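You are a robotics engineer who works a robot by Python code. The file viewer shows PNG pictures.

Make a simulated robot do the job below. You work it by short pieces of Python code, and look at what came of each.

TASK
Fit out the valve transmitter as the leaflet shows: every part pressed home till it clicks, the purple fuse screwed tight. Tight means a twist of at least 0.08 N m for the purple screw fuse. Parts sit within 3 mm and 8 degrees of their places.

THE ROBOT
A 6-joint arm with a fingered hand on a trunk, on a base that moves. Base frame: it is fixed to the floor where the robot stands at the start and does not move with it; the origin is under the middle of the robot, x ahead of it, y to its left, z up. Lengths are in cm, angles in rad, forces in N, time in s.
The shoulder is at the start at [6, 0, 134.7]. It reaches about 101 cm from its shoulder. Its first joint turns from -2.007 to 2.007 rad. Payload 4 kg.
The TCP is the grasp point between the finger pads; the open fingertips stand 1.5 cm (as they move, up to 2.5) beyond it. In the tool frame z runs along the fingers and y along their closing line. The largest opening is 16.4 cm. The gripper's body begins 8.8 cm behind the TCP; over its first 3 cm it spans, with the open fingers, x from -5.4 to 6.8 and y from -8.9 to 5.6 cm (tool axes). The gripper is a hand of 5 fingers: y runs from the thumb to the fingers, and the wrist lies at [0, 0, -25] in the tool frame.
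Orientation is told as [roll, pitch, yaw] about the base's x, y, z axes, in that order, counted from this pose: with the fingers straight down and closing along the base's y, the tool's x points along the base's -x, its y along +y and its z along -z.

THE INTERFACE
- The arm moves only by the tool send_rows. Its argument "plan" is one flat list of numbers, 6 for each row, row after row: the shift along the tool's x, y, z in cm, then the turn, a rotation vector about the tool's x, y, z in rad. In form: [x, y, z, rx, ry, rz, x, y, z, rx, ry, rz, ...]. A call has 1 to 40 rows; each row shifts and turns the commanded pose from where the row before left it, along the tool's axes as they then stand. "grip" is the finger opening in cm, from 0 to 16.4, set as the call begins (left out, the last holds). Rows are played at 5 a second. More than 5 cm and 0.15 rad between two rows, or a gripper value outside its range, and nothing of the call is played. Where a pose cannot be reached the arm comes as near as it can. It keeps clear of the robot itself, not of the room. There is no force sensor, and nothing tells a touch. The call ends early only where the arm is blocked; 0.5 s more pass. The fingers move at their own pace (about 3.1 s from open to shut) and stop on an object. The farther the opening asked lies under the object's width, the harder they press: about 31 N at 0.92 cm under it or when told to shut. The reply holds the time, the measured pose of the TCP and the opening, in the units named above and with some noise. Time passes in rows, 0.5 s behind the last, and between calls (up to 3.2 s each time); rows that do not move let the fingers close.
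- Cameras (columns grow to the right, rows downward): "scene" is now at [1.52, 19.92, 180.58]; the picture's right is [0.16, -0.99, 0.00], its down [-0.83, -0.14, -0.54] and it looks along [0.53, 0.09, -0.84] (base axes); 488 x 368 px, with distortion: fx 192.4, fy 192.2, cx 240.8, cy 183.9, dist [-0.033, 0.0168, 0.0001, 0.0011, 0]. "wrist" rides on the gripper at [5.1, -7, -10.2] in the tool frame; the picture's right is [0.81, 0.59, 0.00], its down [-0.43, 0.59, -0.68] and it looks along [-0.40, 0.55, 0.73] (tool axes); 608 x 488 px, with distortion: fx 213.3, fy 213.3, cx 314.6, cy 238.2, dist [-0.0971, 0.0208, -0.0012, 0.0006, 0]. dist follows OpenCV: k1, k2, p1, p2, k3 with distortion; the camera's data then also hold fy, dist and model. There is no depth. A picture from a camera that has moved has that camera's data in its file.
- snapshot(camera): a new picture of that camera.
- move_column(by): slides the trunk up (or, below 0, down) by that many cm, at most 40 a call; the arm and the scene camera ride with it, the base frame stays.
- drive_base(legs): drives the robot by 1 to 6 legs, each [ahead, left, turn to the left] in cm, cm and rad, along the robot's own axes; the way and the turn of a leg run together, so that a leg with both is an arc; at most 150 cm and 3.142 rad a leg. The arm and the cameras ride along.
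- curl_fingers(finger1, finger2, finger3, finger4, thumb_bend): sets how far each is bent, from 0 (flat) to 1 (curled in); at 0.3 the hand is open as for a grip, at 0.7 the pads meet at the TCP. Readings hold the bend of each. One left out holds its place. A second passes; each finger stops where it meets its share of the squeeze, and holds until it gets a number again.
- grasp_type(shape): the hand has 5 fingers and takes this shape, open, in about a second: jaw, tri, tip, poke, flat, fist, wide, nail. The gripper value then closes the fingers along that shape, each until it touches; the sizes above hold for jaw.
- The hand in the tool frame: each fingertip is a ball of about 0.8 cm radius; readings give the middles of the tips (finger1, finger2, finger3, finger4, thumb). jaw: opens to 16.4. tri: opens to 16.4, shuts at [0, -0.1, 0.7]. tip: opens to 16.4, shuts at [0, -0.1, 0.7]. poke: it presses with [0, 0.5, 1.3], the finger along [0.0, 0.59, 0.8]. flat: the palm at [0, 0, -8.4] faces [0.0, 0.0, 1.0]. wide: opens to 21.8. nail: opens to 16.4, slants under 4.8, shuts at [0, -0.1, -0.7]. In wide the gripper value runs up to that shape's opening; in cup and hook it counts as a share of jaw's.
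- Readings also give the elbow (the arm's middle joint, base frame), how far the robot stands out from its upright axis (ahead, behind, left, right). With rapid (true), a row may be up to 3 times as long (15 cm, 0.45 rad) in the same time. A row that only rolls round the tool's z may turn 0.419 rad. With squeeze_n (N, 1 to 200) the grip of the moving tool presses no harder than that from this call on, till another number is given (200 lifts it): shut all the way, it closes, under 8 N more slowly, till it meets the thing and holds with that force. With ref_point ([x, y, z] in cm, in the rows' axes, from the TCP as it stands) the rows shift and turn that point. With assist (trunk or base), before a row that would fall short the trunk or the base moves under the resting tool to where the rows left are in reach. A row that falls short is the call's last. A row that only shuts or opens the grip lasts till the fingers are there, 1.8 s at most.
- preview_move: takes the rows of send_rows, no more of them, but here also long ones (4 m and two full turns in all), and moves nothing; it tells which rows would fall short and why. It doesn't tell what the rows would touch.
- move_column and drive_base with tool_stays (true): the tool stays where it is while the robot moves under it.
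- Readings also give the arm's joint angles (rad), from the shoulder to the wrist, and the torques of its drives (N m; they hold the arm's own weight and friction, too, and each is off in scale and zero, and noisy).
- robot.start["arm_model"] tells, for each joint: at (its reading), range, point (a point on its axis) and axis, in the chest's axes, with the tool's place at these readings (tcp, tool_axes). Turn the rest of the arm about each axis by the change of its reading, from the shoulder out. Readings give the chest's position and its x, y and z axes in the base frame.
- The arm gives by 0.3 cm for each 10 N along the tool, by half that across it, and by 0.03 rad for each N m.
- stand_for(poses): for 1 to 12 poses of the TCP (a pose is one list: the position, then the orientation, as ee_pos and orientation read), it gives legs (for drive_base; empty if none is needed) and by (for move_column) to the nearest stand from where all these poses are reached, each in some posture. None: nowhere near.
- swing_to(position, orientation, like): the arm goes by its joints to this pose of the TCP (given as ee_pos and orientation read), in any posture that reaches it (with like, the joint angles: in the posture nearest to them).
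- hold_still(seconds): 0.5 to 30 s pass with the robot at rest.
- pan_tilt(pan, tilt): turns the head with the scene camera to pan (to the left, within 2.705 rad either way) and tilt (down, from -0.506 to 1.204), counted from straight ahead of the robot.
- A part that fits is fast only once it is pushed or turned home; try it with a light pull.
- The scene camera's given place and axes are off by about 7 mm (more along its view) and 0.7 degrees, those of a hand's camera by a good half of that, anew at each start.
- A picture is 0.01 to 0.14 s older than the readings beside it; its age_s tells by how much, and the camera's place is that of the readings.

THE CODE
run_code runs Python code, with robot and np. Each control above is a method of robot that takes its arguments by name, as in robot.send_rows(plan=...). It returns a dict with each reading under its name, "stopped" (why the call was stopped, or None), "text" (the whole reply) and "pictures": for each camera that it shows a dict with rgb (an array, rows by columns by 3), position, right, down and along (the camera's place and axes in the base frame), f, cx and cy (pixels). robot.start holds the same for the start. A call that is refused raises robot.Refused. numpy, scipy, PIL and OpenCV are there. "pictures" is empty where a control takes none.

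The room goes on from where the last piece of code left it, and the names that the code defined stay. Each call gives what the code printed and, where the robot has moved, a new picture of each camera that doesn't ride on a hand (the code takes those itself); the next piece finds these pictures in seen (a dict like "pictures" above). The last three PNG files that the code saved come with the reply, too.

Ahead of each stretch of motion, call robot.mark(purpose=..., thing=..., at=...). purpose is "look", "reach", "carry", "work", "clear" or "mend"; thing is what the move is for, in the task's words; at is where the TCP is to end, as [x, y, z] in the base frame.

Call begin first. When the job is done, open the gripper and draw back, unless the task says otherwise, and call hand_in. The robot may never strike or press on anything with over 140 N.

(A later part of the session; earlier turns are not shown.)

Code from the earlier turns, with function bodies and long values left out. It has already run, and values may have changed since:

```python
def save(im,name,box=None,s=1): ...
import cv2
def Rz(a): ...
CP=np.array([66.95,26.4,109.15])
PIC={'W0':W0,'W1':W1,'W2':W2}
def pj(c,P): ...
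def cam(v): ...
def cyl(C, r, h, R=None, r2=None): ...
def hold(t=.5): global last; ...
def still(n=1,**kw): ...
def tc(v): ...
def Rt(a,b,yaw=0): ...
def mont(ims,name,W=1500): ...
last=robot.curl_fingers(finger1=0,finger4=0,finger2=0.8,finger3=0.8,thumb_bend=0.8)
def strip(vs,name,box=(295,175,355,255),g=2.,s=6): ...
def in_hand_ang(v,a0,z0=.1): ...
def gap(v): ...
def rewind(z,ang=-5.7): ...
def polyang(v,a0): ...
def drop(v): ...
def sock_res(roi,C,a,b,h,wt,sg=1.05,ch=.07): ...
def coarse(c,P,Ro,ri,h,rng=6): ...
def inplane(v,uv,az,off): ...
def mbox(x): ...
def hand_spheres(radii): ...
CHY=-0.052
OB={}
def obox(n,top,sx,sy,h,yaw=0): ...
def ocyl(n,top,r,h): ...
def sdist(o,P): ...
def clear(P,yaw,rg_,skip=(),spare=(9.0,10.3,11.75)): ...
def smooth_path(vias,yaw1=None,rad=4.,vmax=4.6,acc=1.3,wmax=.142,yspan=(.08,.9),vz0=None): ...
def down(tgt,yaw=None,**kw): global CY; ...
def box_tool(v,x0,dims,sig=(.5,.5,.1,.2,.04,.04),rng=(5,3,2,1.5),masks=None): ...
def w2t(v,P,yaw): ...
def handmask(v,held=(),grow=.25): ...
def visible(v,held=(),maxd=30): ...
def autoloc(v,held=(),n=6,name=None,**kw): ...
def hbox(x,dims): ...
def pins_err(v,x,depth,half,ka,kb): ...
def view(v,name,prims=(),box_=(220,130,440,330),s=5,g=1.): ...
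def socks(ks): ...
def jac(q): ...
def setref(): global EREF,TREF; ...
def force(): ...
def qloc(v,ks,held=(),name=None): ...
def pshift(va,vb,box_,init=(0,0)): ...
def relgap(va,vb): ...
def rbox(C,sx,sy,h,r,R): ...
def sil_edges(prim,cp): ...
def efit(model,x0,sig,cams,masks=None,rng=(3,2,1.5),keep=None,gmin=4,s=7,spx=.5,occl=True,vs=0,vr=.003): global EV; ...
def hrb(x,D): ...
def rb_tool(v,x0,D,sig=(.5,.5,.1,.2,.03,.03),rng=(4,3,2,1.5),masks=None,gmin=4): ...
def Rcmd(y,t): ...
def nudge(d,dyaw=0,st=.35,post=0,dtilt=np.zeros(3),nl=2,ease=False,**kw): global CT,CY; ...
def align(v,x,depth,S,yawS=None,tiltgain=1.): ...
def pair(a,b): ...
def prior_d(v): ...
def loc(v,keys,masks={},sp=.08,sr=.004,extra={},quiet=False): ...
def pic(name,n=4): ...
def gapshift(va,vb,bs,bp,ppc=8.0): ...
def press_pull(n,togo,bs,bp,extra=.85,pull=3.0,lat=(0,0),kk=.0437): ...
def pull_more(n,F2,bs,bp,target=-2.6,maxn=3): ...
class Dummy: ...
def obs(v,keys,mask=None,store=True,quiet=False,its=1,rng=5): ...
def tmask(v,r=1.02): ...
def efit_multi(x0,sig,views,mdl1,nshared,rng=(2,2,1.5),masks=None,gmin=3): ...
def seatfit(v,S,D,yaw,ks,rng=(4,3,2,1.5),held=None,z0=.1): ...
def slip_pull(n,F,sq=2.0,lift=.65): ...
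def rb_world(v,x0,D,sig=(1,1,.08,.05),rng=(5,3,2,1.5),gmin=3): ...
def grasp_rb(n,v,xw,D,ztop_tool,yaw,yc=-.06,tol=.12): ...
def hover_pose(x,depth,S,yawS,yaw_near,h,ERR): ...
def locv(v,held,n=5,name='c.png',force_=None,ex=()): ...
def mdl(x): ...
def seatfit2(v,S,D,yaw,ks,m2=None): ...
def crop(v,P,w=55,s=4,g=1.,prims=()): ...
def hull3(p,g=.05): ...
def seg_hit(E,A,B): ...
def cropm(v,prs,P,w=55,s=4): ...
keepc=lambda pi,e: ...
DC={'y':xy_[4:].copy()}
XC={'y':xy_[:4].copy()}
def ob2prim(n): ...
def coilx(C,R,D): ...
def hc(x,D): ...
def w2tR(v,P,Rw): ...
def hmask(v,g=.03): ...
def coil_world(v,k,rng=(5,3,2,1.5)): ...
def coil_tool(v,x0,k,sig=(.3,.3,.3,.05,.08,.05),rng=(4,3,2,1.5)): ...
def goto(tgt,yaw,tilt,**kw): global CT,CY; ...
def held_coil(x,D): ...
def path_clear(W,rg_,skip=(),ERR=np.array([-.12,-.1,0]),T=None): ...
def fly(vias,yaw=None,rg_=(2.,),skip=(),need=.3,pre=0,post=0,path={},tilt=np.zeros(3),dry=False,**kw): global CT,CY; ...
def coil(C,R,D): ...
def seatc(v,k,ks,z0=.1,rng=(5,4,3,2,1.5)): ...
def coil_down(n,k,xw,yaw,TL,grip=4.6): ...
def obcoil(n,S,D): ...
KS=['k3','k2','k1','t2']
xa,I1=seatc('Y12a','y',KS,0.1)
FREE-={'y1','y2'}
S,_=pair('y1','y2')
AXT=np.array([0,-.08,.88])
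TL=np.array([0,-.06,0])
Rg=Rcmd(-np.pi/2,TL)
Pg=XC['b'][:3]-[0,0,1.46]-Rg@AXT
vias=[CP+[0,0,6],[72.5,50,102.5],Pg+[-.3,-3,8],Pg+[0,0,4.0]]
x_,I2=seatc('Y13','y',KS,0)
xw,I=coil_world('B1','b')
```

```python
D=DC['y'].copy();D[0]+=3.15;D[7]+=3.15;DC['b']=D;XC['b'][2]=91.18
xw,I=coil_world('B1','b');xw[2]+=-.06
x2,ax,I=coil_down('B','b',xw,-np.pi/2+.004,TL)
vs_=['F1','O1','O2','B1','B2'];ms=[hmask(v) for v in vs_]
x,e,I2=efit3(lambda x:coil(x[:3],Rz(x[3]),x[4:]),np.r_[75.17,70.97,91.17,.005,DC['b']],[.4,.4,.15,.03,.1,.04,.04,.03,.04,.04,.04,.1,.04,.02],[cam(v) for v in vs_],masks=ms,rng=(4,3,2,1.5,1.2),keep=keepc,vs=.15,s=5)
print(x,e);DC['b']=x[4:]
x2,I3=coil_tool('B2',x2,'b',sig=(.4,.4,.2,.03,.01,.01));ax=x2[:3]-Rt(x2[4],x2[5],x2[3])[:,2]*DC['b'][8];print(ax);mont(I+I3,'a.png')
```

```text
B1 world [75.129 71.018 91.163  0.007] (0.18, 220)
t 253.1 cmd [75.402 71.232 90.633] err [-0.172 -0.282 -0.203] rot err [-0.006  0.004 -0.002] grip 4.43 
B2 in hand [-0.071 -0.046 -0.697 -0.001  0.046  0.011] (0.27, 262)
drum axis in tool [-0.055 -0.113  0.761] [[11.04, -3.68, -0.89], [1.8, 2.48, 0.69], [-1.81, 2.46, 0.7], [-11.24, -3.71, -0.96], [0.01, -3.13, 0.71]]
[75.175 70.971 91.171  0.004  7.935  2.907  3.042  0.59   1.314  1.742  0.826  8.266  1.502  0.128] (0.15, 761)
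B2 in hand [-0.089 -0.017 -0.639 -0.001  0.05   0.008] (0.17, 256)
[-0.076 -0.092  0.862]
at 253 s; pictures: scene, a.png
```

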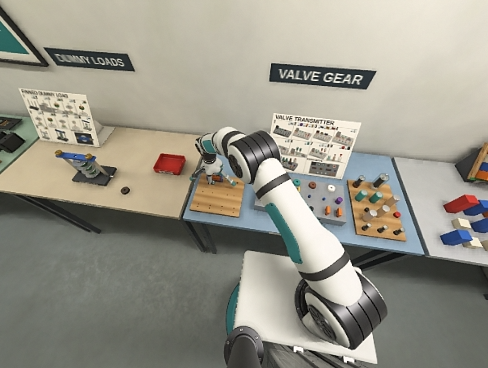

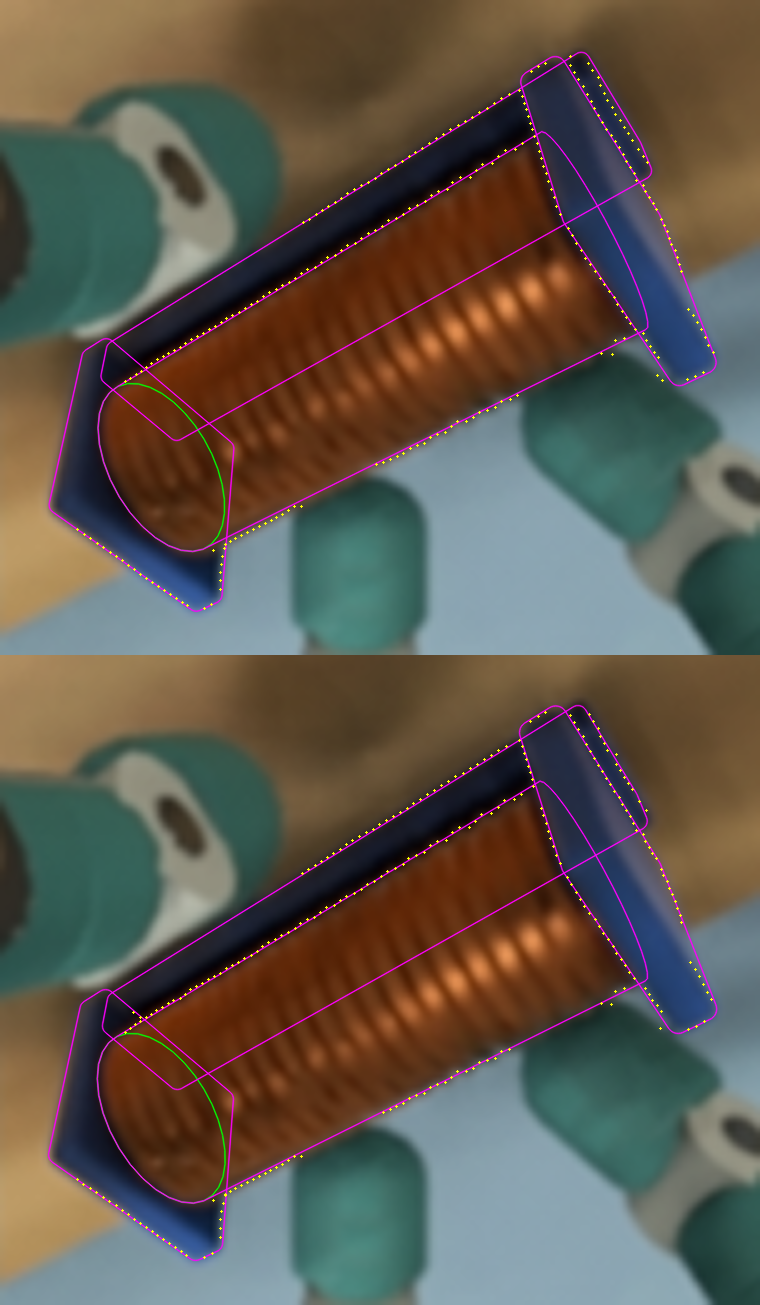

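```python
nudge([0,0,.13],post=2,grip=0,squeeze_n=200);print(last['fingertips']);pic('B3')
x3,I=coil_tool('B3',x2+[0,0,.1,0,0,0],'b',sig=(.3,.3,.4,.05,.1,.03),rng=(6,4,3,2,1.5));mont(I,'a.png');print(x3[:3]-Rt(x3[4],x3[5],x3[3])[:,2]*1.51)
S,yS=pair('b1','b2');del OB['bcoil'];HELD=held_coil(x3,DC['b']);HB=DC['b'][2]+DC['b'][6]
t0,yw,tl=hover_pose(x3,HB,S,CHY+np.pi/2,-np.pi/2+CHY,0,np.zeros(3));print([clear(t0,Rcmd(yw,tl),(r_,)) for r_ in(2.3,2.7)])
tgt,yw,tl=hover_pose(x3,HB,S,CHY+np.pi/2,-np.pi/2+CHY,1.6,np.array([-.1,-.08,0]));print(tgt,yw,tl)
vias=[CP+[0,0,7],[71,57,103],tgt+[0,8,5],tgt+[0,0,3.5],tgt]
W=fly(vias,yw,rg_=(2.3,),skip=['lboard'],tilt=tl,dry=True)
```

```text
t 254.2 cmd [75.402 71.232 90.763] err [-0.022 -0.262  0.037] rot err [-0.006  0.002 -0.002] grip 2.11 
[[11.04, -3.68, -0.89], [1.35, 1.83, 0.82], [-1.18, 1.84, 0.77], [-11.13, -3.58, -0.94], [0.04, -2.0, 0.79]]
B3 in hand [ 0.004 -0.115 -0.419 -0.002  0.06   0.006] (0.14, 200)
[ 0.013 -0.205  1.089]
[(0.33, 'p_yb'), (0.33, 'p_yb')]
[69.991 19.534 97.959] -1.6201346479356775 [-0.006 -0.062  0.   ]
rows 18 clearance (0.41, 'p_yb', 17)
at 254 s; pictures: scene, a.png
```

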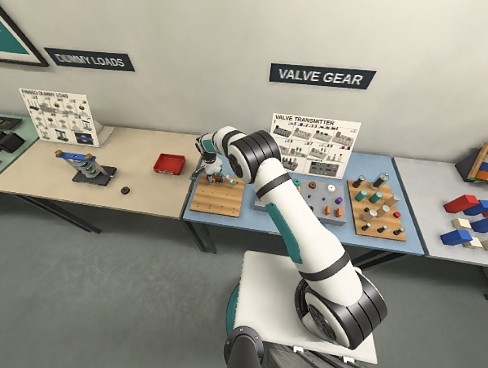

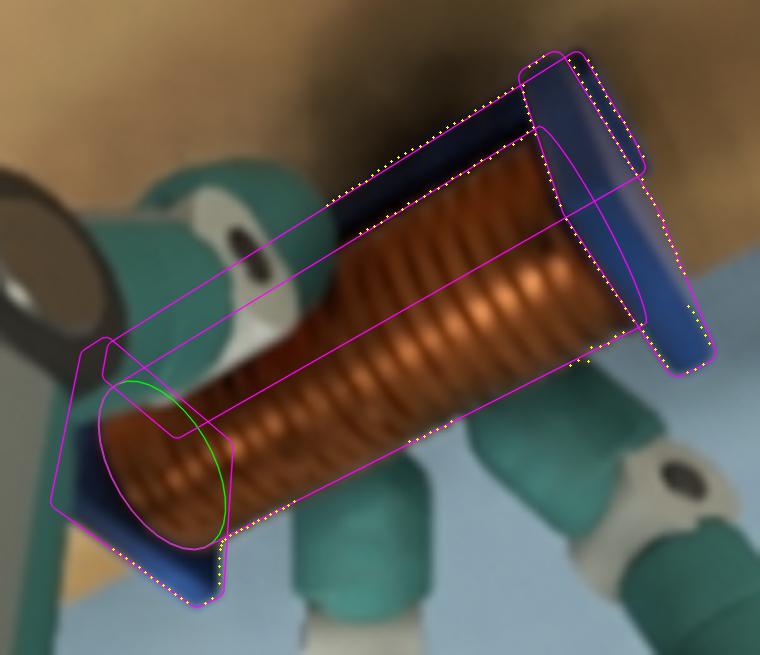

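```python
hold(.5);print(last['grip_width'],last['fingertips'],last['bend']);pic('B3b')
x3,I=coil_tool('B3b',x3,'b',sig=(.3,.3,.4,.05,.1,.03),rng=(6,4,3,2,1.5));mont(I,'a.png');print(x3[:3]-Rt(x3[4],x3[5],x3[3])[:,2]*1.51)
```

```text
2.48 [[10.29, -3.43, -0.24], [0.95, 1.7, 0.53], [-0.85, 1.68, 0.54], [-10.22, -3.28, -0.2], [-0.03, -1.81, 0.51]] [0.14, 0.65, 0.65, 0.15, 0.64]
B3b in hand [ 0.018 -0.034 -0.552  0.004  0.045  0.006] (0.15, 194)
[ 0.027 -0.101  0.956]
at 255 s; pictures: scene, a.png
```

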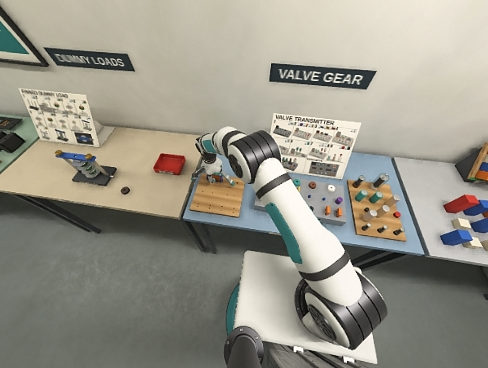

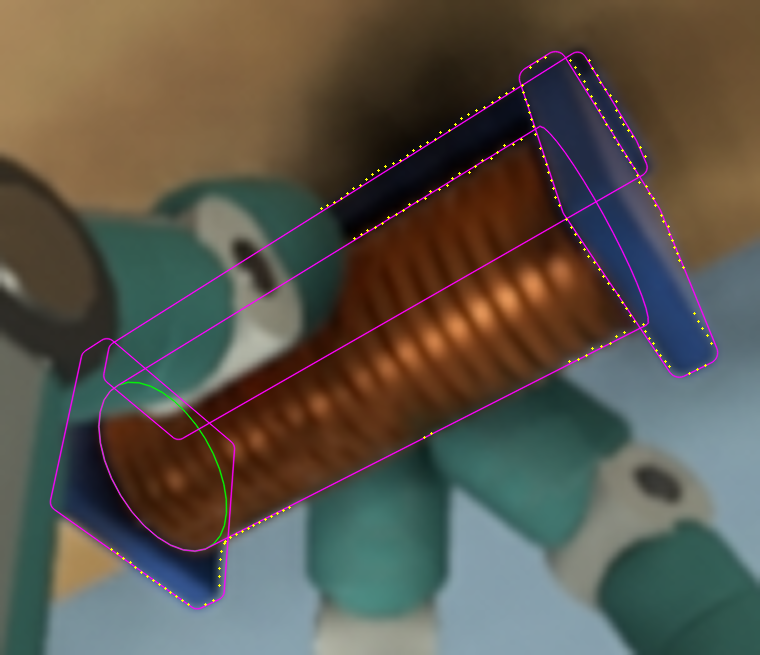

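```python
HELD=held_coil(x3,DC['b']);tgt,yw,tl=hover_pose(x3,HB,S,CHY+np.pi/2,-np.pi/2+CHY,1.6,np.array([-.1,-.08,0]))
vias=[CP+[0,0,7],[71,57,103],tgt+[0,8,5],tgt+[0,0,3.5],tgt]
robot.mark(purpose='carry',thing='blue coil',at=[float(a) for a in tgt])
fly(vias,yw,rg_=(2.3,),skip=['lboard'],tilt=tl,need=.2)
pic('B4');setref();x4,I=coil_tool('B4',x3,'b',sig=(.3,.3,.3,.05,.1,.03));mont(I,'a.png');print(last['fingertips'])
hd=hc(x4,DC['b']);print(visible('B4',hd,maxd=26));KS=locv('B4',hd,n=4)
for x_ in(x3,x4): d,dy,dt=align('B4',x_,HB,S,CHY+np.pi/2)
view('B4','b.png',socks([k for k in FREE]),(60,40,520,360),3);
```

```text
rows 18 clearance (0.41, 'p_yb', 17)
t 258.9 cmd [69.909 19.522 97.82 ] err [-0.089 -0.172  0.12 ] rot err [-0.002  0.007  0.005] grip 2.42 
B4 in hand [-0.015 -0.409 -0.415 -0.    -0.137  0.022] (0.27, 185)
[[9.93, -3.3, -0.05], [0.97, 1.51, 0.48], [-1.02, 1.5, 0.59], [-8.91, -2.87, 0.49], [-0.02, -1.89, 0.62]]
['k1']
loc B4 ['k1'] [ 0.001 -0.001 -0.001] [-0.004 -0.037 -0.02 ] prior [-0.028 -0.064 -0.017] res px [ 0. -0.]
to go [-0.061  0.027 -1.75 ] dyaw -0.0067 dtilt [-0.002 -0.003  0.   ]
to go [ 0.227  0.041 -1.667] dyaw -0.0043 dtilt [-0.01   0.179  0.   ]
at 259 s; pictures: scene, a.png, c.png, b.png
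```

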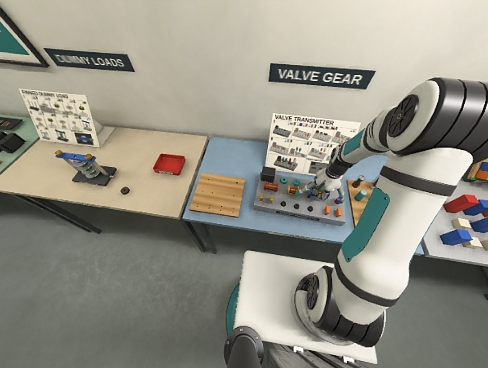

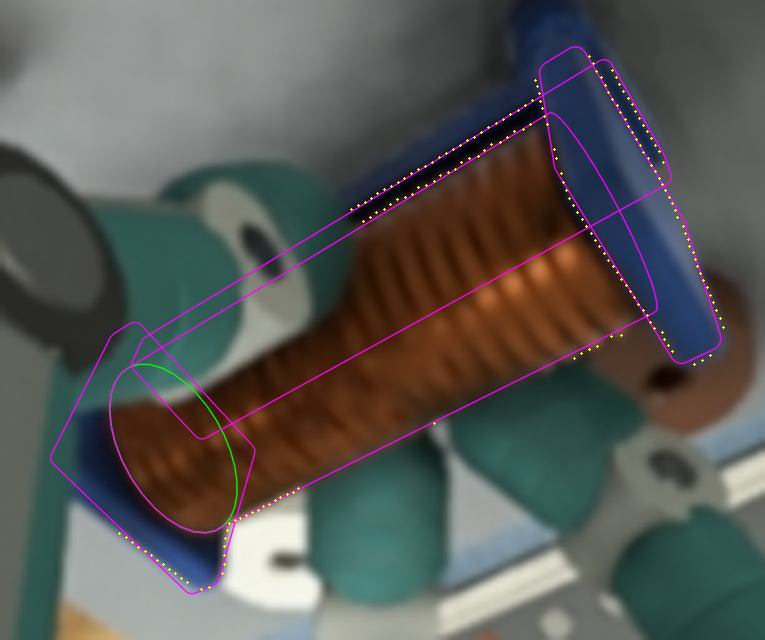

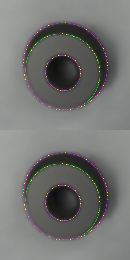

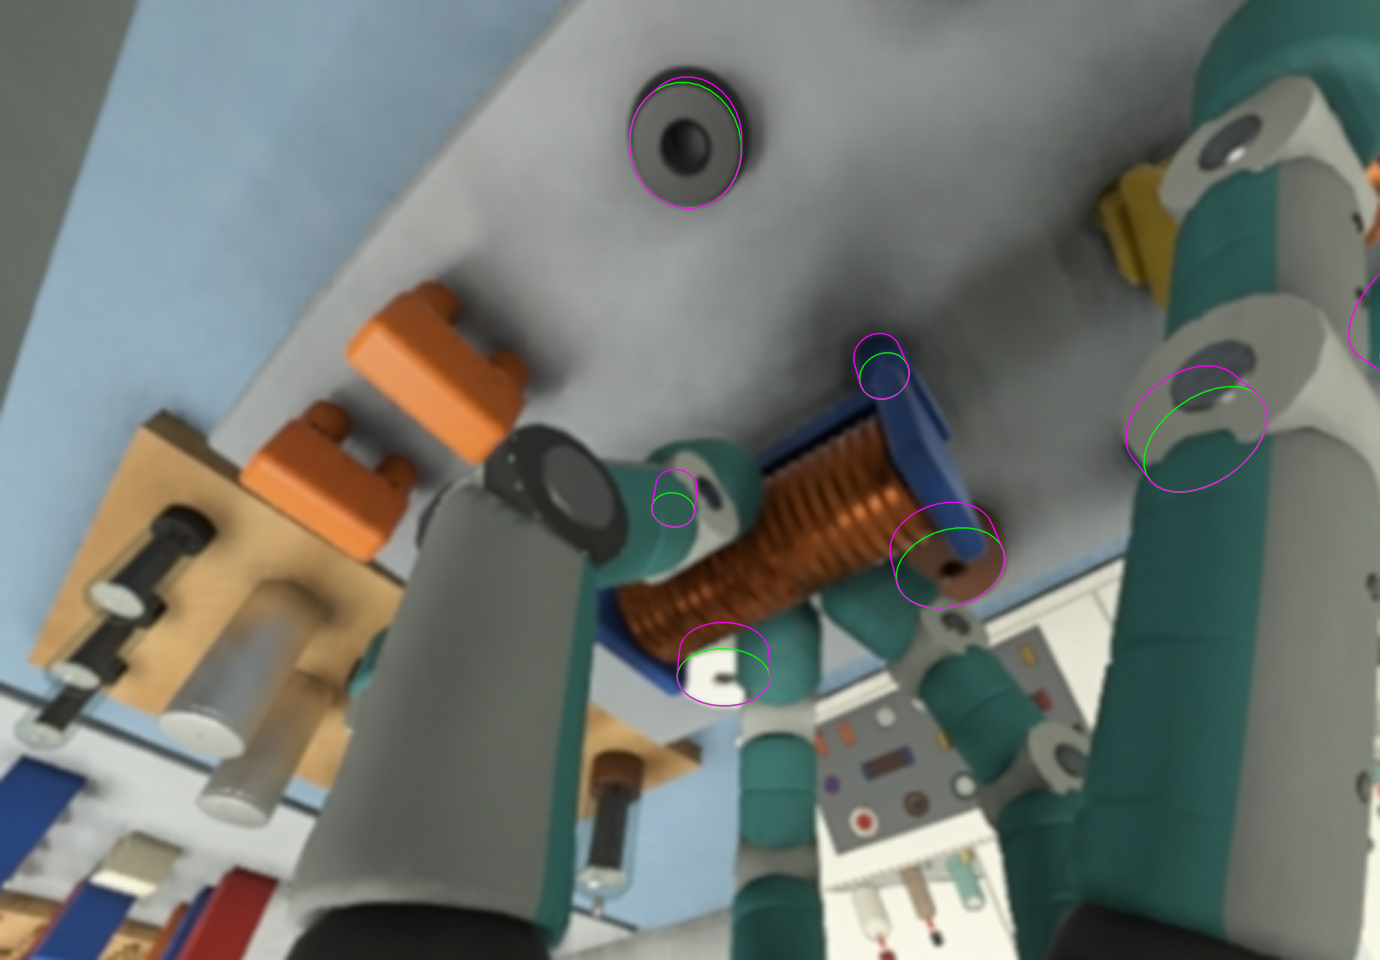

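```python
Is=[];xs=[]
for dx in([0,0,.3,0,0,0],[0,-.2,.1,0,0,0]):
    x_,I=coil_tool('B4',x3+dx,'b',sig=(.3,.3,.3,.05,.06,.03),rng=(3,2,1.5,1.2),);Is+=I;xs.append(x_);print(x_[:3]-Rt(x_[4],x_[5],x_[3])[:,2]*1.5)
mont(Is,'a.png',1600);strip(['B3b','B4'],'b.png',(255,150,410,280),1.8,5)
```

```text
B4 in hand [-0.005 -0.201 -0.493 -0.     0.036  0.022] (0.16, 194)
[ 0.027 -0.255  1.006]
B4 in hand [-0.004 -0.208 -0.498 -0.001  0.035  0.022] (0.16, 195)
[ 0.029 -0.26   1.   ]
at 259 s; pictures: a.png, b.png
```

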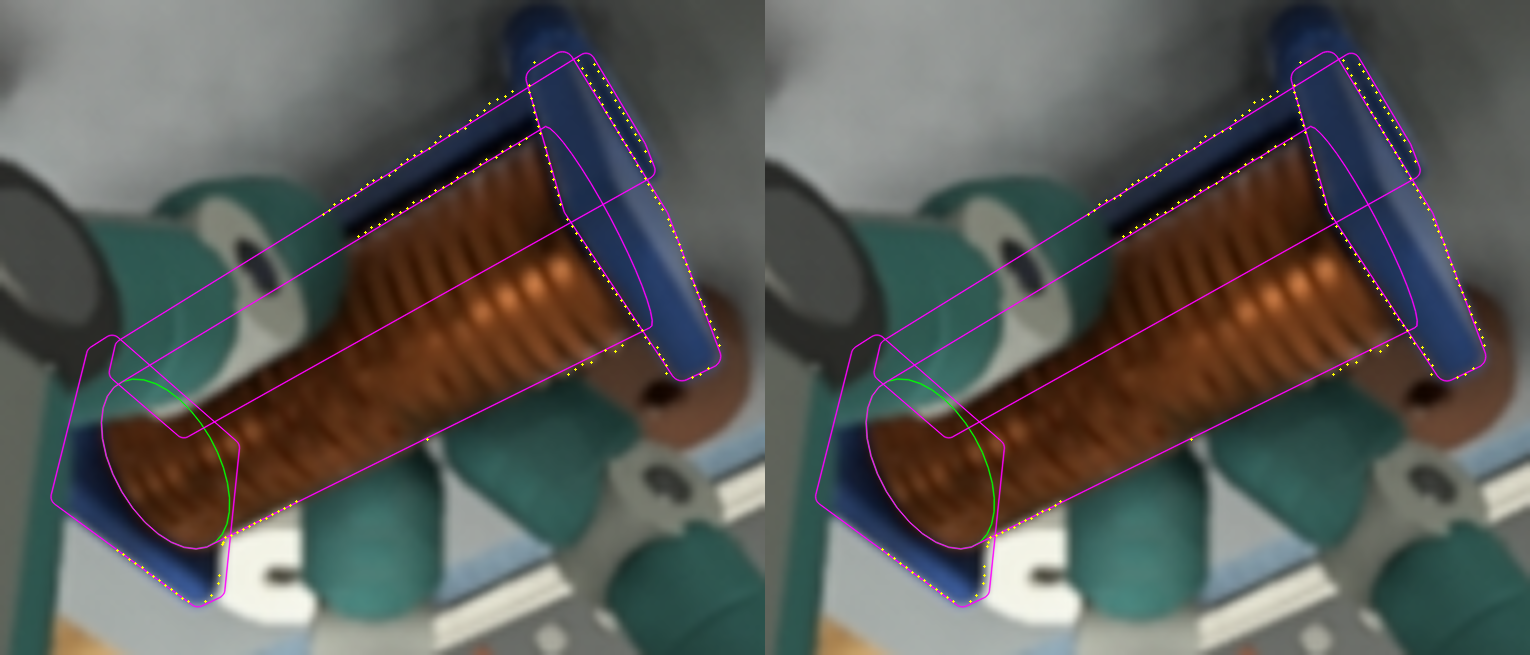

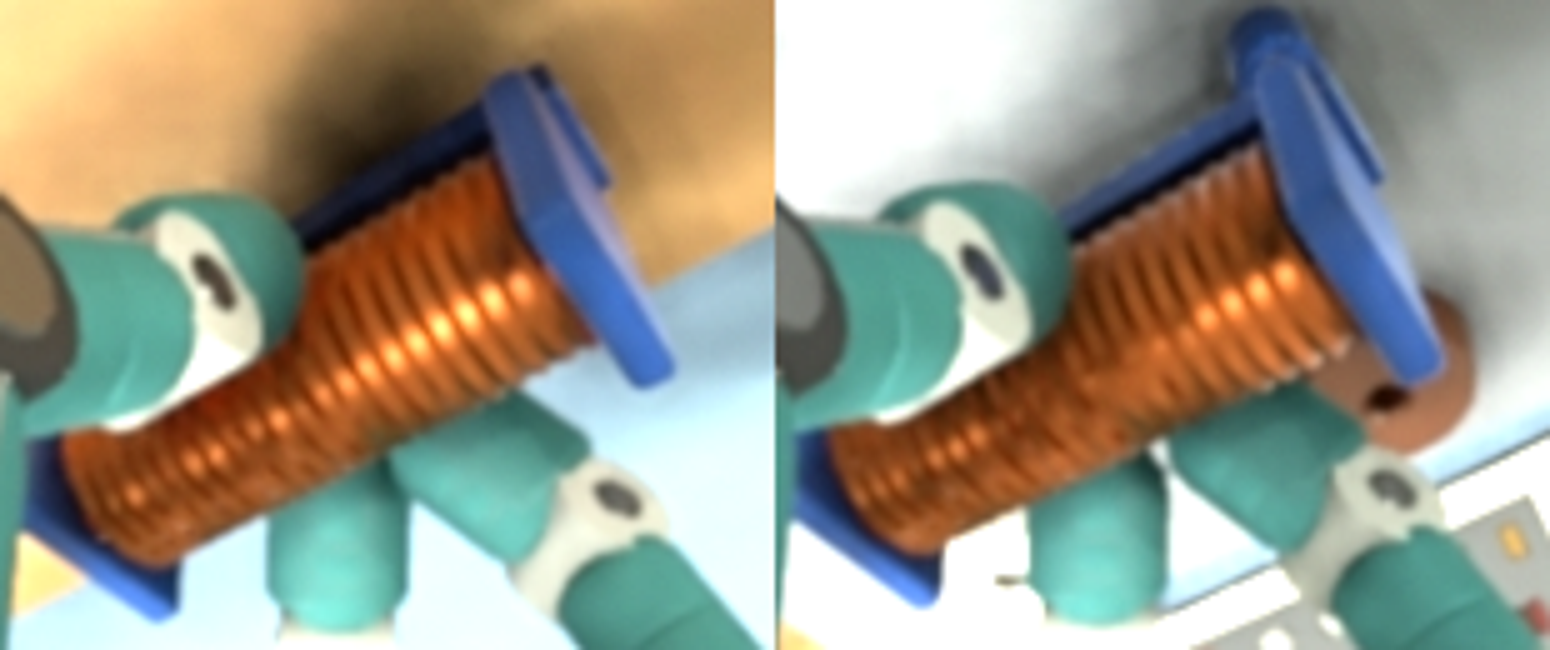

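```python
x4=xs[0];d,dy,dt=align('B4',x4,HB,S,CHY+np.pi/2,tiltgain=.8);KS=['k1']
robot.mark(purpose='work',thing='blue coil',at=[float(a) for a in CP+d])
nudge(d+[0,0,.15],dy,dtilt=dt,ease=True);F=force();pic('B5');x7,I=seatc('B5','b',KS,.15,rng=(3,2,1.5));mont(I,'a.png');print(last['fingertips'])
```

```text
to go [ 0.096  0.023 -1.685] dyaw -0.0022 dtilt [-0.014  0.005  0.   ]
t 260.6 cmd [70.004 19.545 96.285] err [-0.094 -0.175  0.085] rot err [ 0.004 -0.    -0.   ] grip 2.45 
  force on hand [-0.5  2.9  3.6] lag [-0.006 -0.003 -0.035] tq [1.06, -16.64, -0.56, -5.86, -0.22, -0.2, 0.26]
B5 foot [-0.055  0.052  0.06 ] yaw 0.001 tilt [0.007 0.007] (0.19, 191) hand z 96.33
[[9.93, -3.3, -0.05], [1.2, 1.46, 0.48], [-1.02, 1.5, 0.59], [-8.91, -2.87, 0.49], [0.02, -1.95, 0.6]]
at 261 s; pictures: scene, a.png
```

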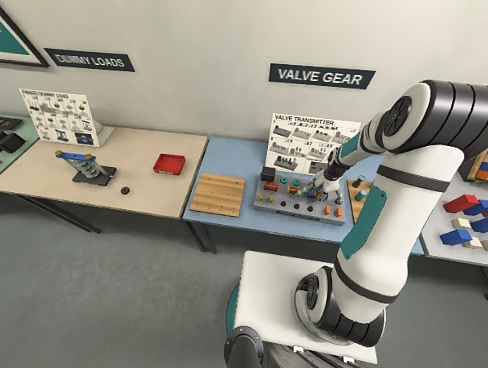

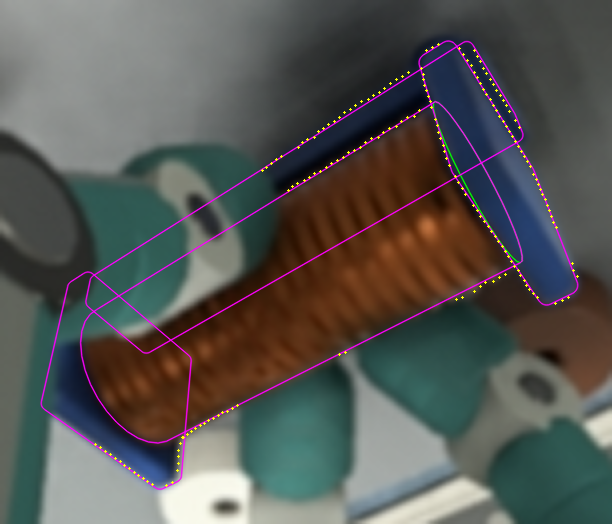

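```python
nudge([-.03,0,-1.3],st=.33,post=1);F=force();pic('B6');print(last['fingertips'])
x8,I=seatc('B6','b',KS,-.05,rng=(3,2,1.5));mont(I,'a.png');print(w2tR('B6',S+x8[:3]+[0,0,HB-1.5],Rz(CHY+np.pi/2)))
```

```text
t 261.8 cmd [69.974 19.545 94.985] err [-0.214 -0.215  1.175] rot err [ 0.004 -0.005 -0.002] grip 2.6 
  force on hand [-2.4  4.2 32.7] lag [-0.126 -0.043  1.055] tq [1.44, -5.33, -0.75, 1.23, -0.31, -0.51, 0.32]
[[9.93, -3.3, -0.05], [0.85, 1.54, 0.42], [-0.82, 1.55, 0.51], [-8.91, -2.87, 0.49], [0.02, -1.95, 0.6]]
B6 foot [-0.052  0.057  0.087] yaw -0.0 tilt [0.007 0.006] (0.19, 189) hand z 96.15
[ 0.074 -0.252  0.784  0.007  0.051  0.012]
at 262 s; pictures: scene, a.png
```

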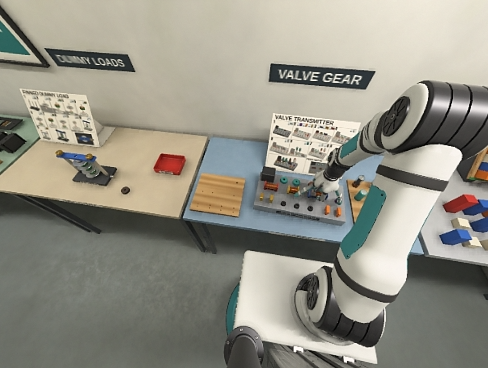

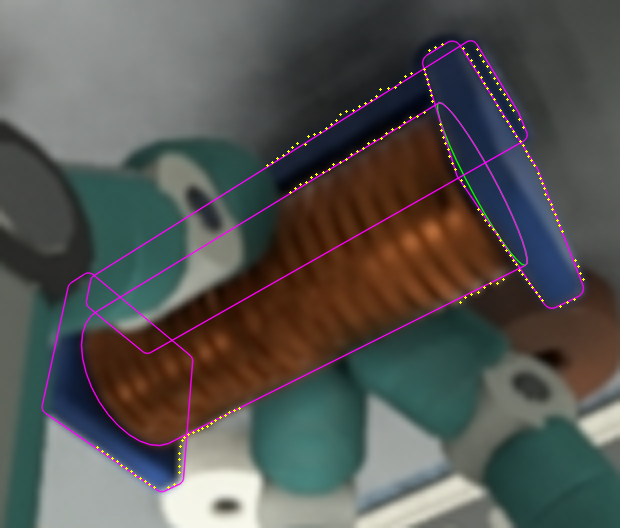

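```python
nudge([0,0,.65],st=.22,post=1,grip=0,squeeze_n=2.5);force();pic('B7a');print(last['fingertips'])
xa,I1=seatc('B7a','b',KS,0.05,rng=(3,2,1.5));print(w2tR('B7a',S+xa[:3]+[0,0,HB-1.5],Rz(CHY+np.pi/2)))
nudge([0,0,.75],st=.19);force();pic('B7b');print(last['fingertips']);xb,I2=seatc('B7b','b',KS,0.1,rng=(3,2,1.5));mont(I1+I2,'a.png')
```

```text
t 263.1 cmd [69.974 19.545 95.635] err [-0.174 -0.255  0.555] rot err [ 0.004 -0.001 -0.   ] grip 2.46 
  force on hand [-1.1  1.8 12. ] lag [-0.086 -0.083  0.435] tq [0.3, -13.25, -0.39, -3.73, -0.09, -0.23, 0.23]
[[9.76, -3.2, 0.11], [1.04, 1.76, 0.57], [-0.87, 1.67, 0.55], [-9.27, -2.99, 0.4], [0.0, -2.08, 0.74]]
B7a foot [-0.048  0.053  0.026] yaw -0.001 tilt [0.007 0.004] (0.19, 194) hand z 96.17
[ 0.091 -0.266  0.859  0.007  0.046  0.013]
t 264.3 cmd [69.974 19.545 96.385] err [-0.114 -0.155  0.125] rot err [ 0.004 -0.001 -0.   ] grip 2.42 
  force on hand [-0.9  0.2 -0.3] lag [-0.026  0.017  0.005] tq [-0.47, -18.8, -0.45, -6.5, 0.05, -0.27, 0.27]
[[10.3, -3.38, -0.26], [1.14, 1.83, 0.66], [-0.97, 1.79, 0.62], [-10.37, -3.38, -0.33], [0.0, -2.08, 0.74]]
B7b foot [-0.045  0.074  0.149] yaw -0.001 tilt [0.007 0.005] (0.19, 196) hand z 96.51
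at 264 s; pictures: scene, a.png
```

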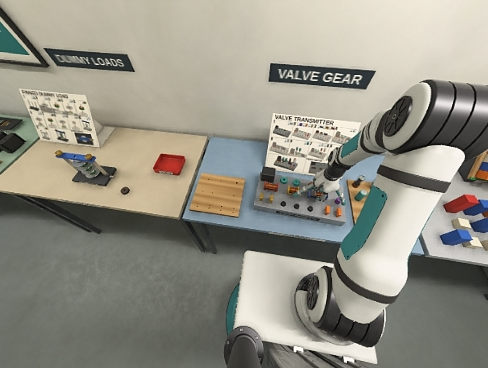

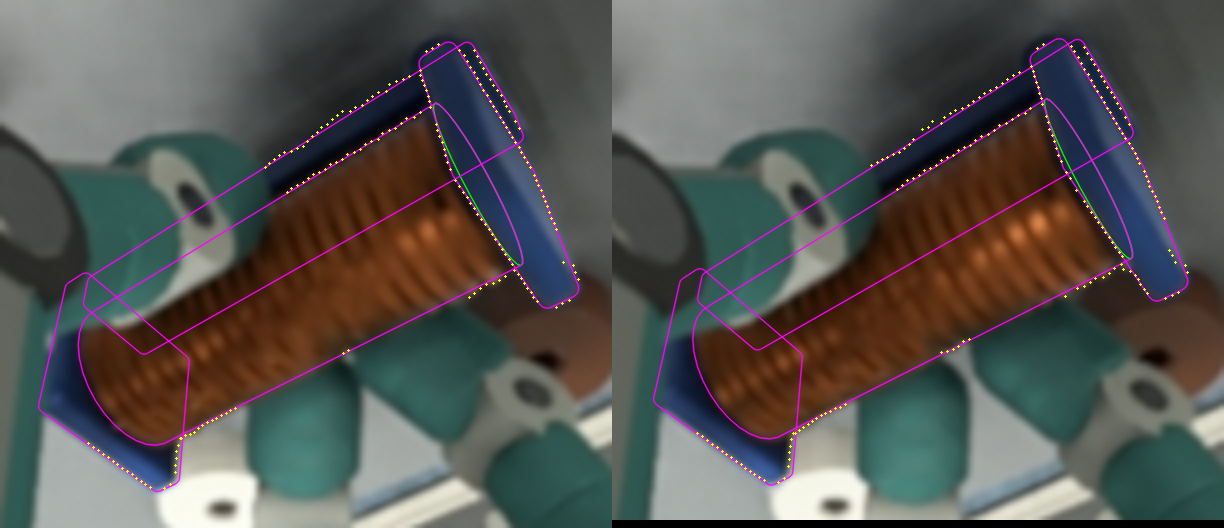

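```python
nudge([0,0,.4],st=.17);force();pic('B7c');print(last['fingertips']);xb,I2=seatc('B7c','b',KS,0.1,rng=(3,2,1.5));mont(I2,'a.png')
strip(['B6','B7a','B7b','B7c'],'b.png',(335,140,400,215),2.5,5)
```

```text
t 265.1 cmd [69.974 19.545 96.785] err [-0.014 -0.235  0.065] rot err [ 0.002  0.002 -0.001] grip 2.36 
  force on hand [-1.5  1.   0.6] lag [ 0.074 -0.063 -0.055] tq [-1.01, -18.97, -0.48, -6.47, -0.15, -0.48, 0.38]
[[10.3, -3.38, -0.26], [0.97, 1.7, 0.6], [-0.87, 1.72, 0.62], [-10.22, -3.4, -0.28], [-0.05, -2.01, 0.67]]
B7c foot [-0.044  0.059  0.196] yaw -0.003 tilt [0.003 0.002] (0.19, 194) hand z 96.83
at 265 s; pictures: scene, a.png, b.png
```

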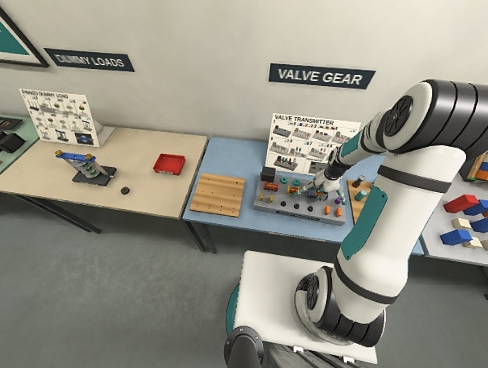

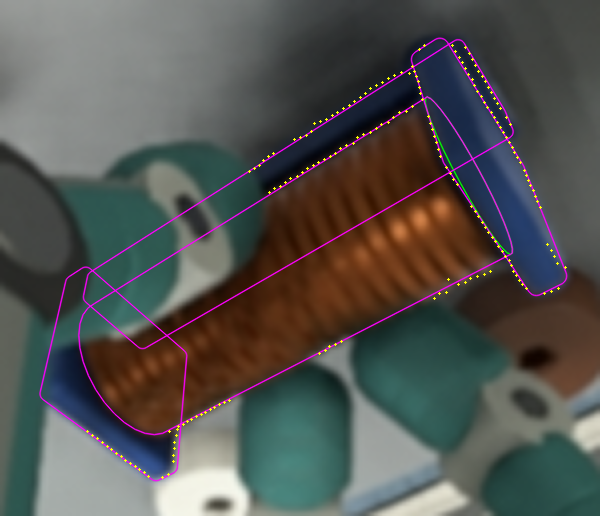

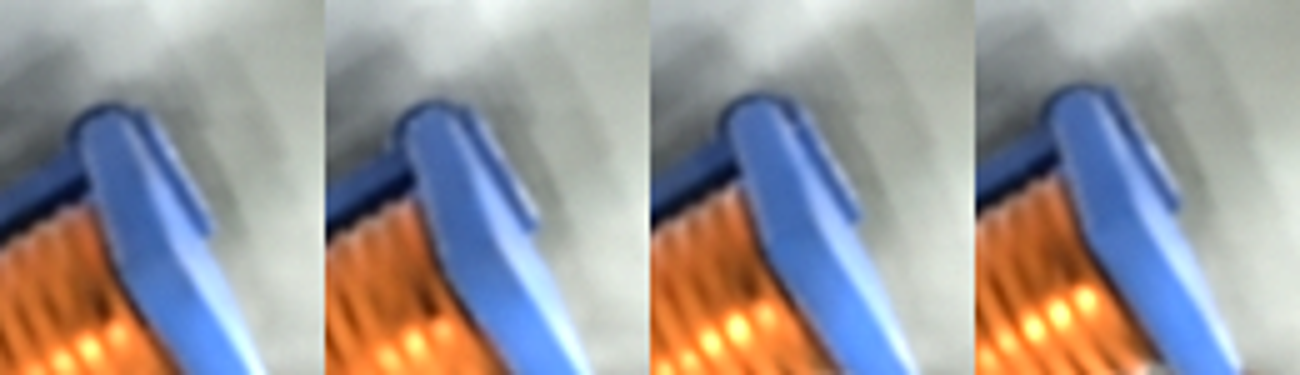

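```python
RB={'v1':(59.4,-3.0,90),'v2':(59.4,-10,90),'v3':(59.6,-17.2,90),'s1':(64.1,-4.35,91),'s2':(67.8,-11,91),'s3':(74.2,-16.9,91),'c1':(75.4,-3,91),'c2':(75.4,-10,91),'bv':(83.7,-3.2,91),'wv':(84,-12.4,93),'bc':(69.4,-6,88),'rc':(68.5,-19.6,88)}
HM={}
for k,P in RB.items():
    P=np.array(P,float);L=[];seenp=[]
    for v in PIC:
        c=cam(v);dd=P-c['position'];n=np.linalg.norm(dd)
        if n<50 and dd@c['along']>.4*n:
            uv=pj(c,P)[0]
            if 10<uv[0]<600 and 10<uv[1]<370:
                if v not in HM: HM[v]=handmask(v)
                if HM[v][int(uv[1]),int(uv[0])] and not any(np.linalg.norm(c['position']-q)<1.5 for q in seenp): L.append((v,round(n)));seenp.append(c['position'])
    print(k,L)
save(PIC['B7c']['rgb'],'a.png',(40,170,330,400),5)
sc=robot.snapshot(camera='scene')['pictures']['scene'];save(sc['rgb'],'b.png',(320,160,430,260),9)
```

```text
Traceback (most recent call last):
  File "code160", line 10, in <module>
    if v not in HM: HM[v]=handmask(v)
                          ~~~~~~~~^^^
  File "code61", line 3, in handmask
    c=PIC[v];t=tc(v);T=np.array(c['r']['fingertips']);S=hand_spheres(np.linalg.norm(T[:,:2],axis=1))[:-2];m=np.ones((488,608),np.uint8)
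                                ~^^^^^
KeyError: 'r'
at 265 s; pictures: none, as the robot has not moved
```

```python
for k,P in RB.items():
    P=np.array(P,float);L=[];seenp=[]
    for v in PIC:
        if 'r' not in PIC[v]: continue
        c=cam(v);dd=P-c['position'];n=np.linalg.norm(dd)
        if n<50 and dd@c['along']>.4*n:
            uv=pj(c,P)[0]
            if 10<uv[0]<600 and 10<uv[1]<370:
                if v not in HM: HM[v]=handmask(v)
                if HM[v][int(uv[1]),int(uv[0])] and not any(np.linalg.norm(c['position']-q)<1.5 for q in seenp): L.append((v,round(n)));seenp.append(c['position'])
    print(k,L)
save(PIC['B7c']['rgb'],'a.png',(40,170,330,400),5)
sc=robot.snapshot(camera='scene')['pictures']['scene'];save(sc['rgb'],'b.png',(320,160,430,260),9)
```

```text
v1 [('F7', 23), ('F8', 21), ('F11', 20), ('F12', 28), ('F17', 25), ('F21', 29), ('F26', 21), ('F27', 23), ('Y4', 43), ('Y6', 42), ('B4', 33), ('B5', 32)]
v2 [('F21', 33), ('F26', 26), ('F27', 29), ('Y4', 50), ('Y6', 49), ('B4', 39), ('B5', 38)]
v3 [('F27', 35), ('B4', 45), ('B5', 45)]
s1 [('F11', 20), ('F26', 21), ('F27', 23), ('O5', 18), ('Y4', 44), ('Y6', 43), ('B4', 33), ('B5', 33)]
s2 [('F11', 26), ('F12', 32), ('F26', 27), ('Y5', 50)]
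s3 [('F11', 33), ('F26', 34)]
c1 [('F24', 18), ('O5', 24), ('O8', 23)]
c2 [('F11', 28), ('F17', 32)]
bv [('F17', 31), ('F24', 24), ('O5', 31), ('O8', 30)]
wv [('F29', 37)]
bc [('F11', 25), ('F18', 20), ('F21', 28), ('F26', 26), ('O5', 23), ('O8', 22)]
rc [('F11', 35), ('F12', 41), ('F26', 36)]
at 265 s; pictures: a.png, b.png
```

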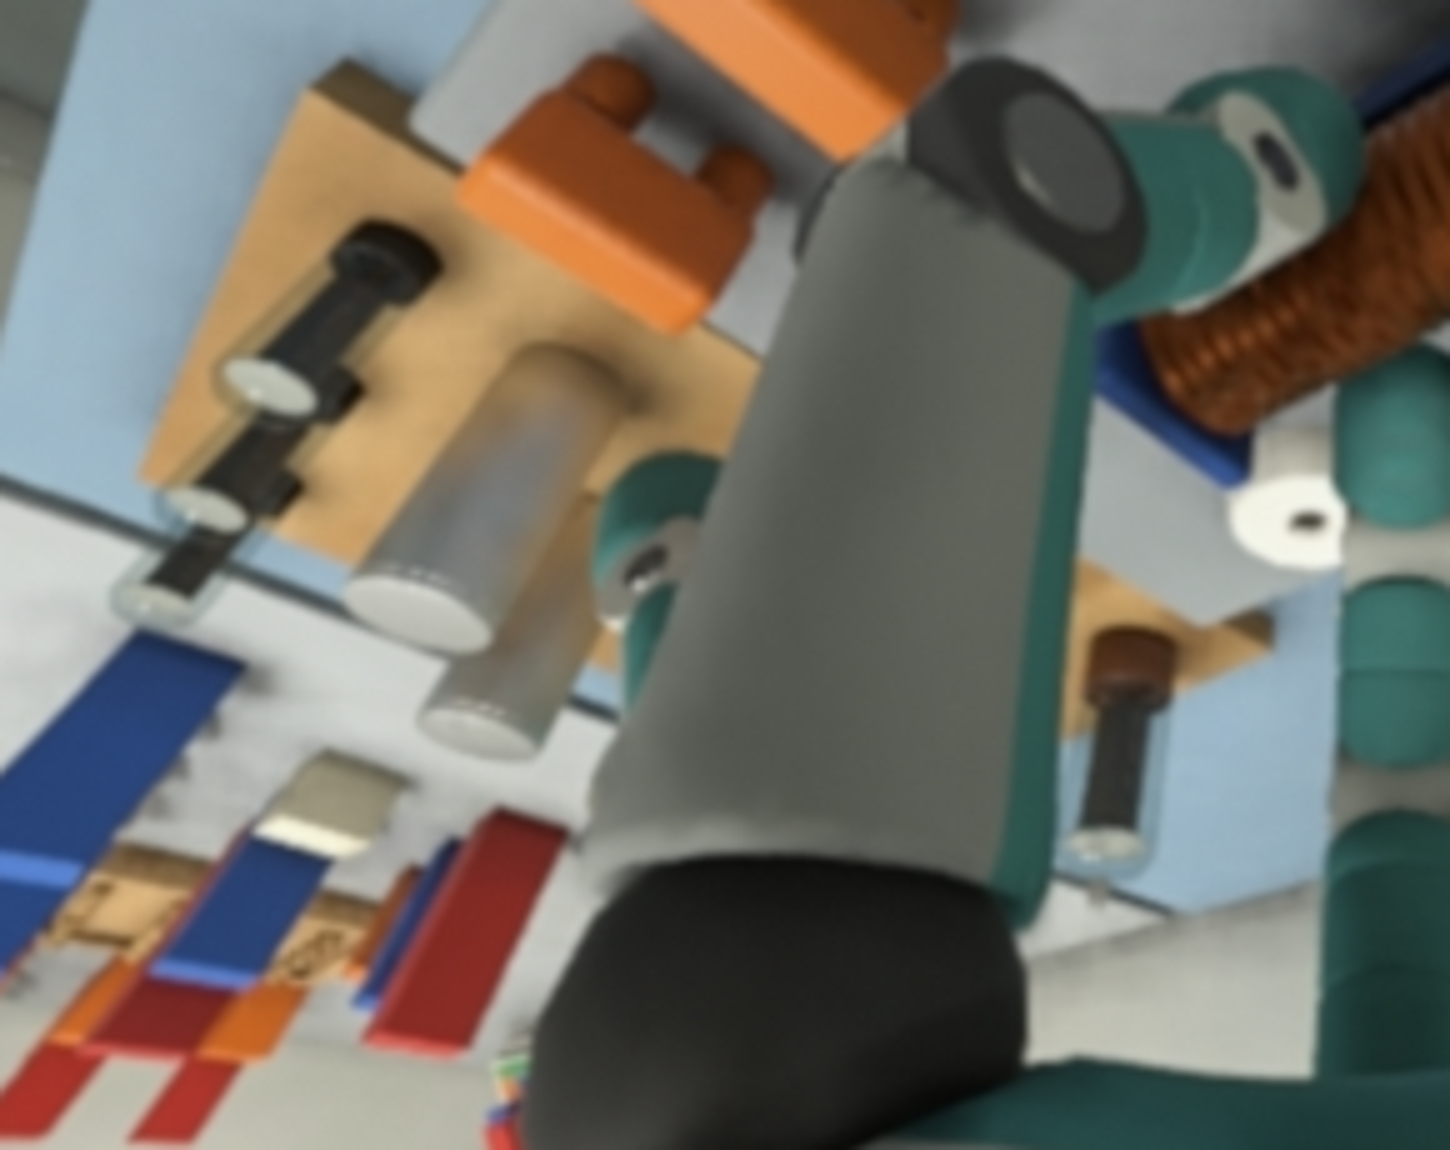

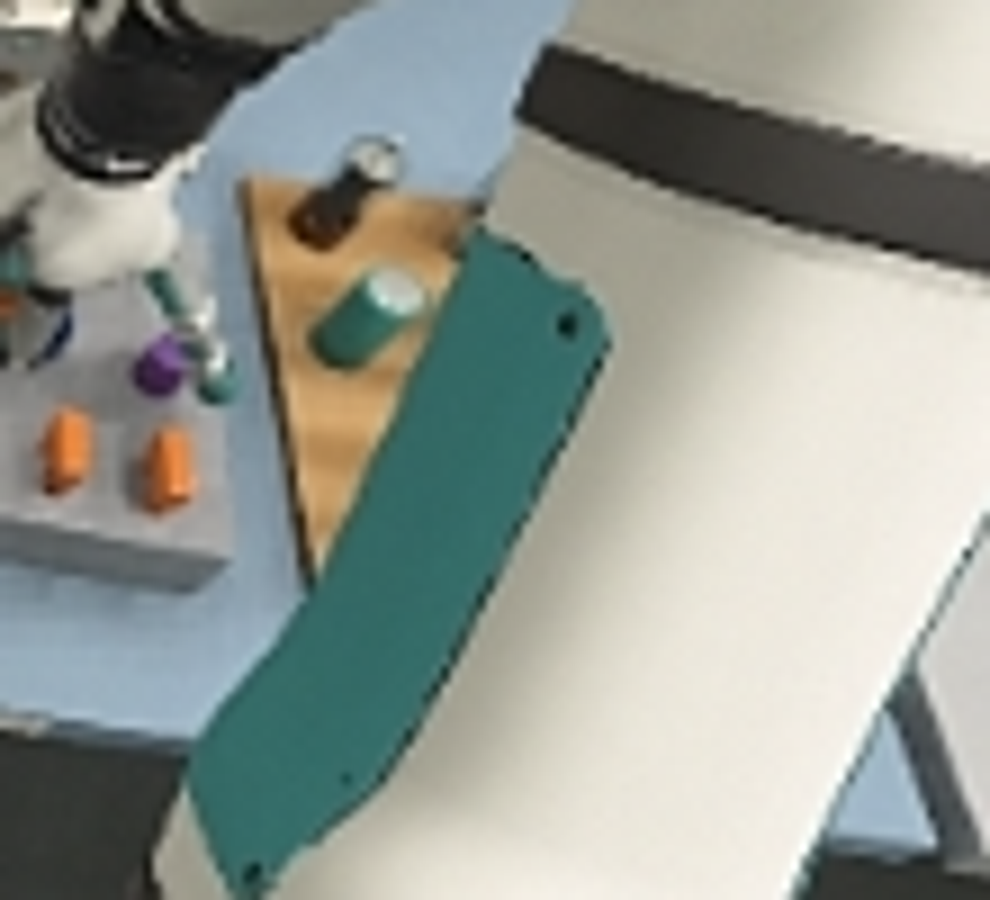

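```python
RM={'v1':[59.4,-3.0,92.2,1.05],'v2':[59.4,-10,92.2,1.05],'v3':[59.6,-17.2,92.2,1.05],'s1':[64.1,-4.35,94.8,1.5],'s2':[67.8,-11,94.8,1.5],'s3':[74.2,-16.9,94.8,1.5],'c1':[75.4,-3,93.7,1.6],'c2':[75.4,-10,93.7,1.6],'bv':[83.7,-3.2,94.5,1.6],'wv':[84,-12.4,99,2.2],'bc':[69.4,-6,89.1,.8],'rc':[68.5,-19.6,89.1,.8]}
def rprims(): return [cyl(m[:3],m[3],m[2]-87.35) for m in RM.values()]
def vb(v,s=2.5,pr=True,pad=12):
    c=cam(v);Q=np.array([m[:3] for m in RM.values()]+[[m[0],m[1],87.3] for m in RM.values()]);Q=Q[((Q-c['position'])@c['along'])/np.linalg.norm(Q-c['position'],axis=1)>.45];uv=pj(c,Q)
    b=np.r_[np.clip(uv.min(0)-pad,0,None),np.minimum(uv.max(0)+pad,[608,400])].astype(int)
    I=view(v,None,[p for p in rprims() if (p[1][0]-c['position'])@c['along']/np.linalg.norm(p[1][0]-c['position'])>.45] if pr else [],tuple(b),s);cv2.putText(I,f'{v} {b[0]},{b[1]}',(4,16),0,.55,(255,255,255),1,cv2.LINE_AA);return I
mont([vb(v,3) for v in['F11','F26']],'a.png',1500);mont([vb(v,3) for v in['F12','F27']],'b.png',1500);mont([vb(v,2.5) for v in['O5','F17','F24']],'c.png',1500)
```

```text
at 265 s; pictures: a.png, b.png, c.png
```

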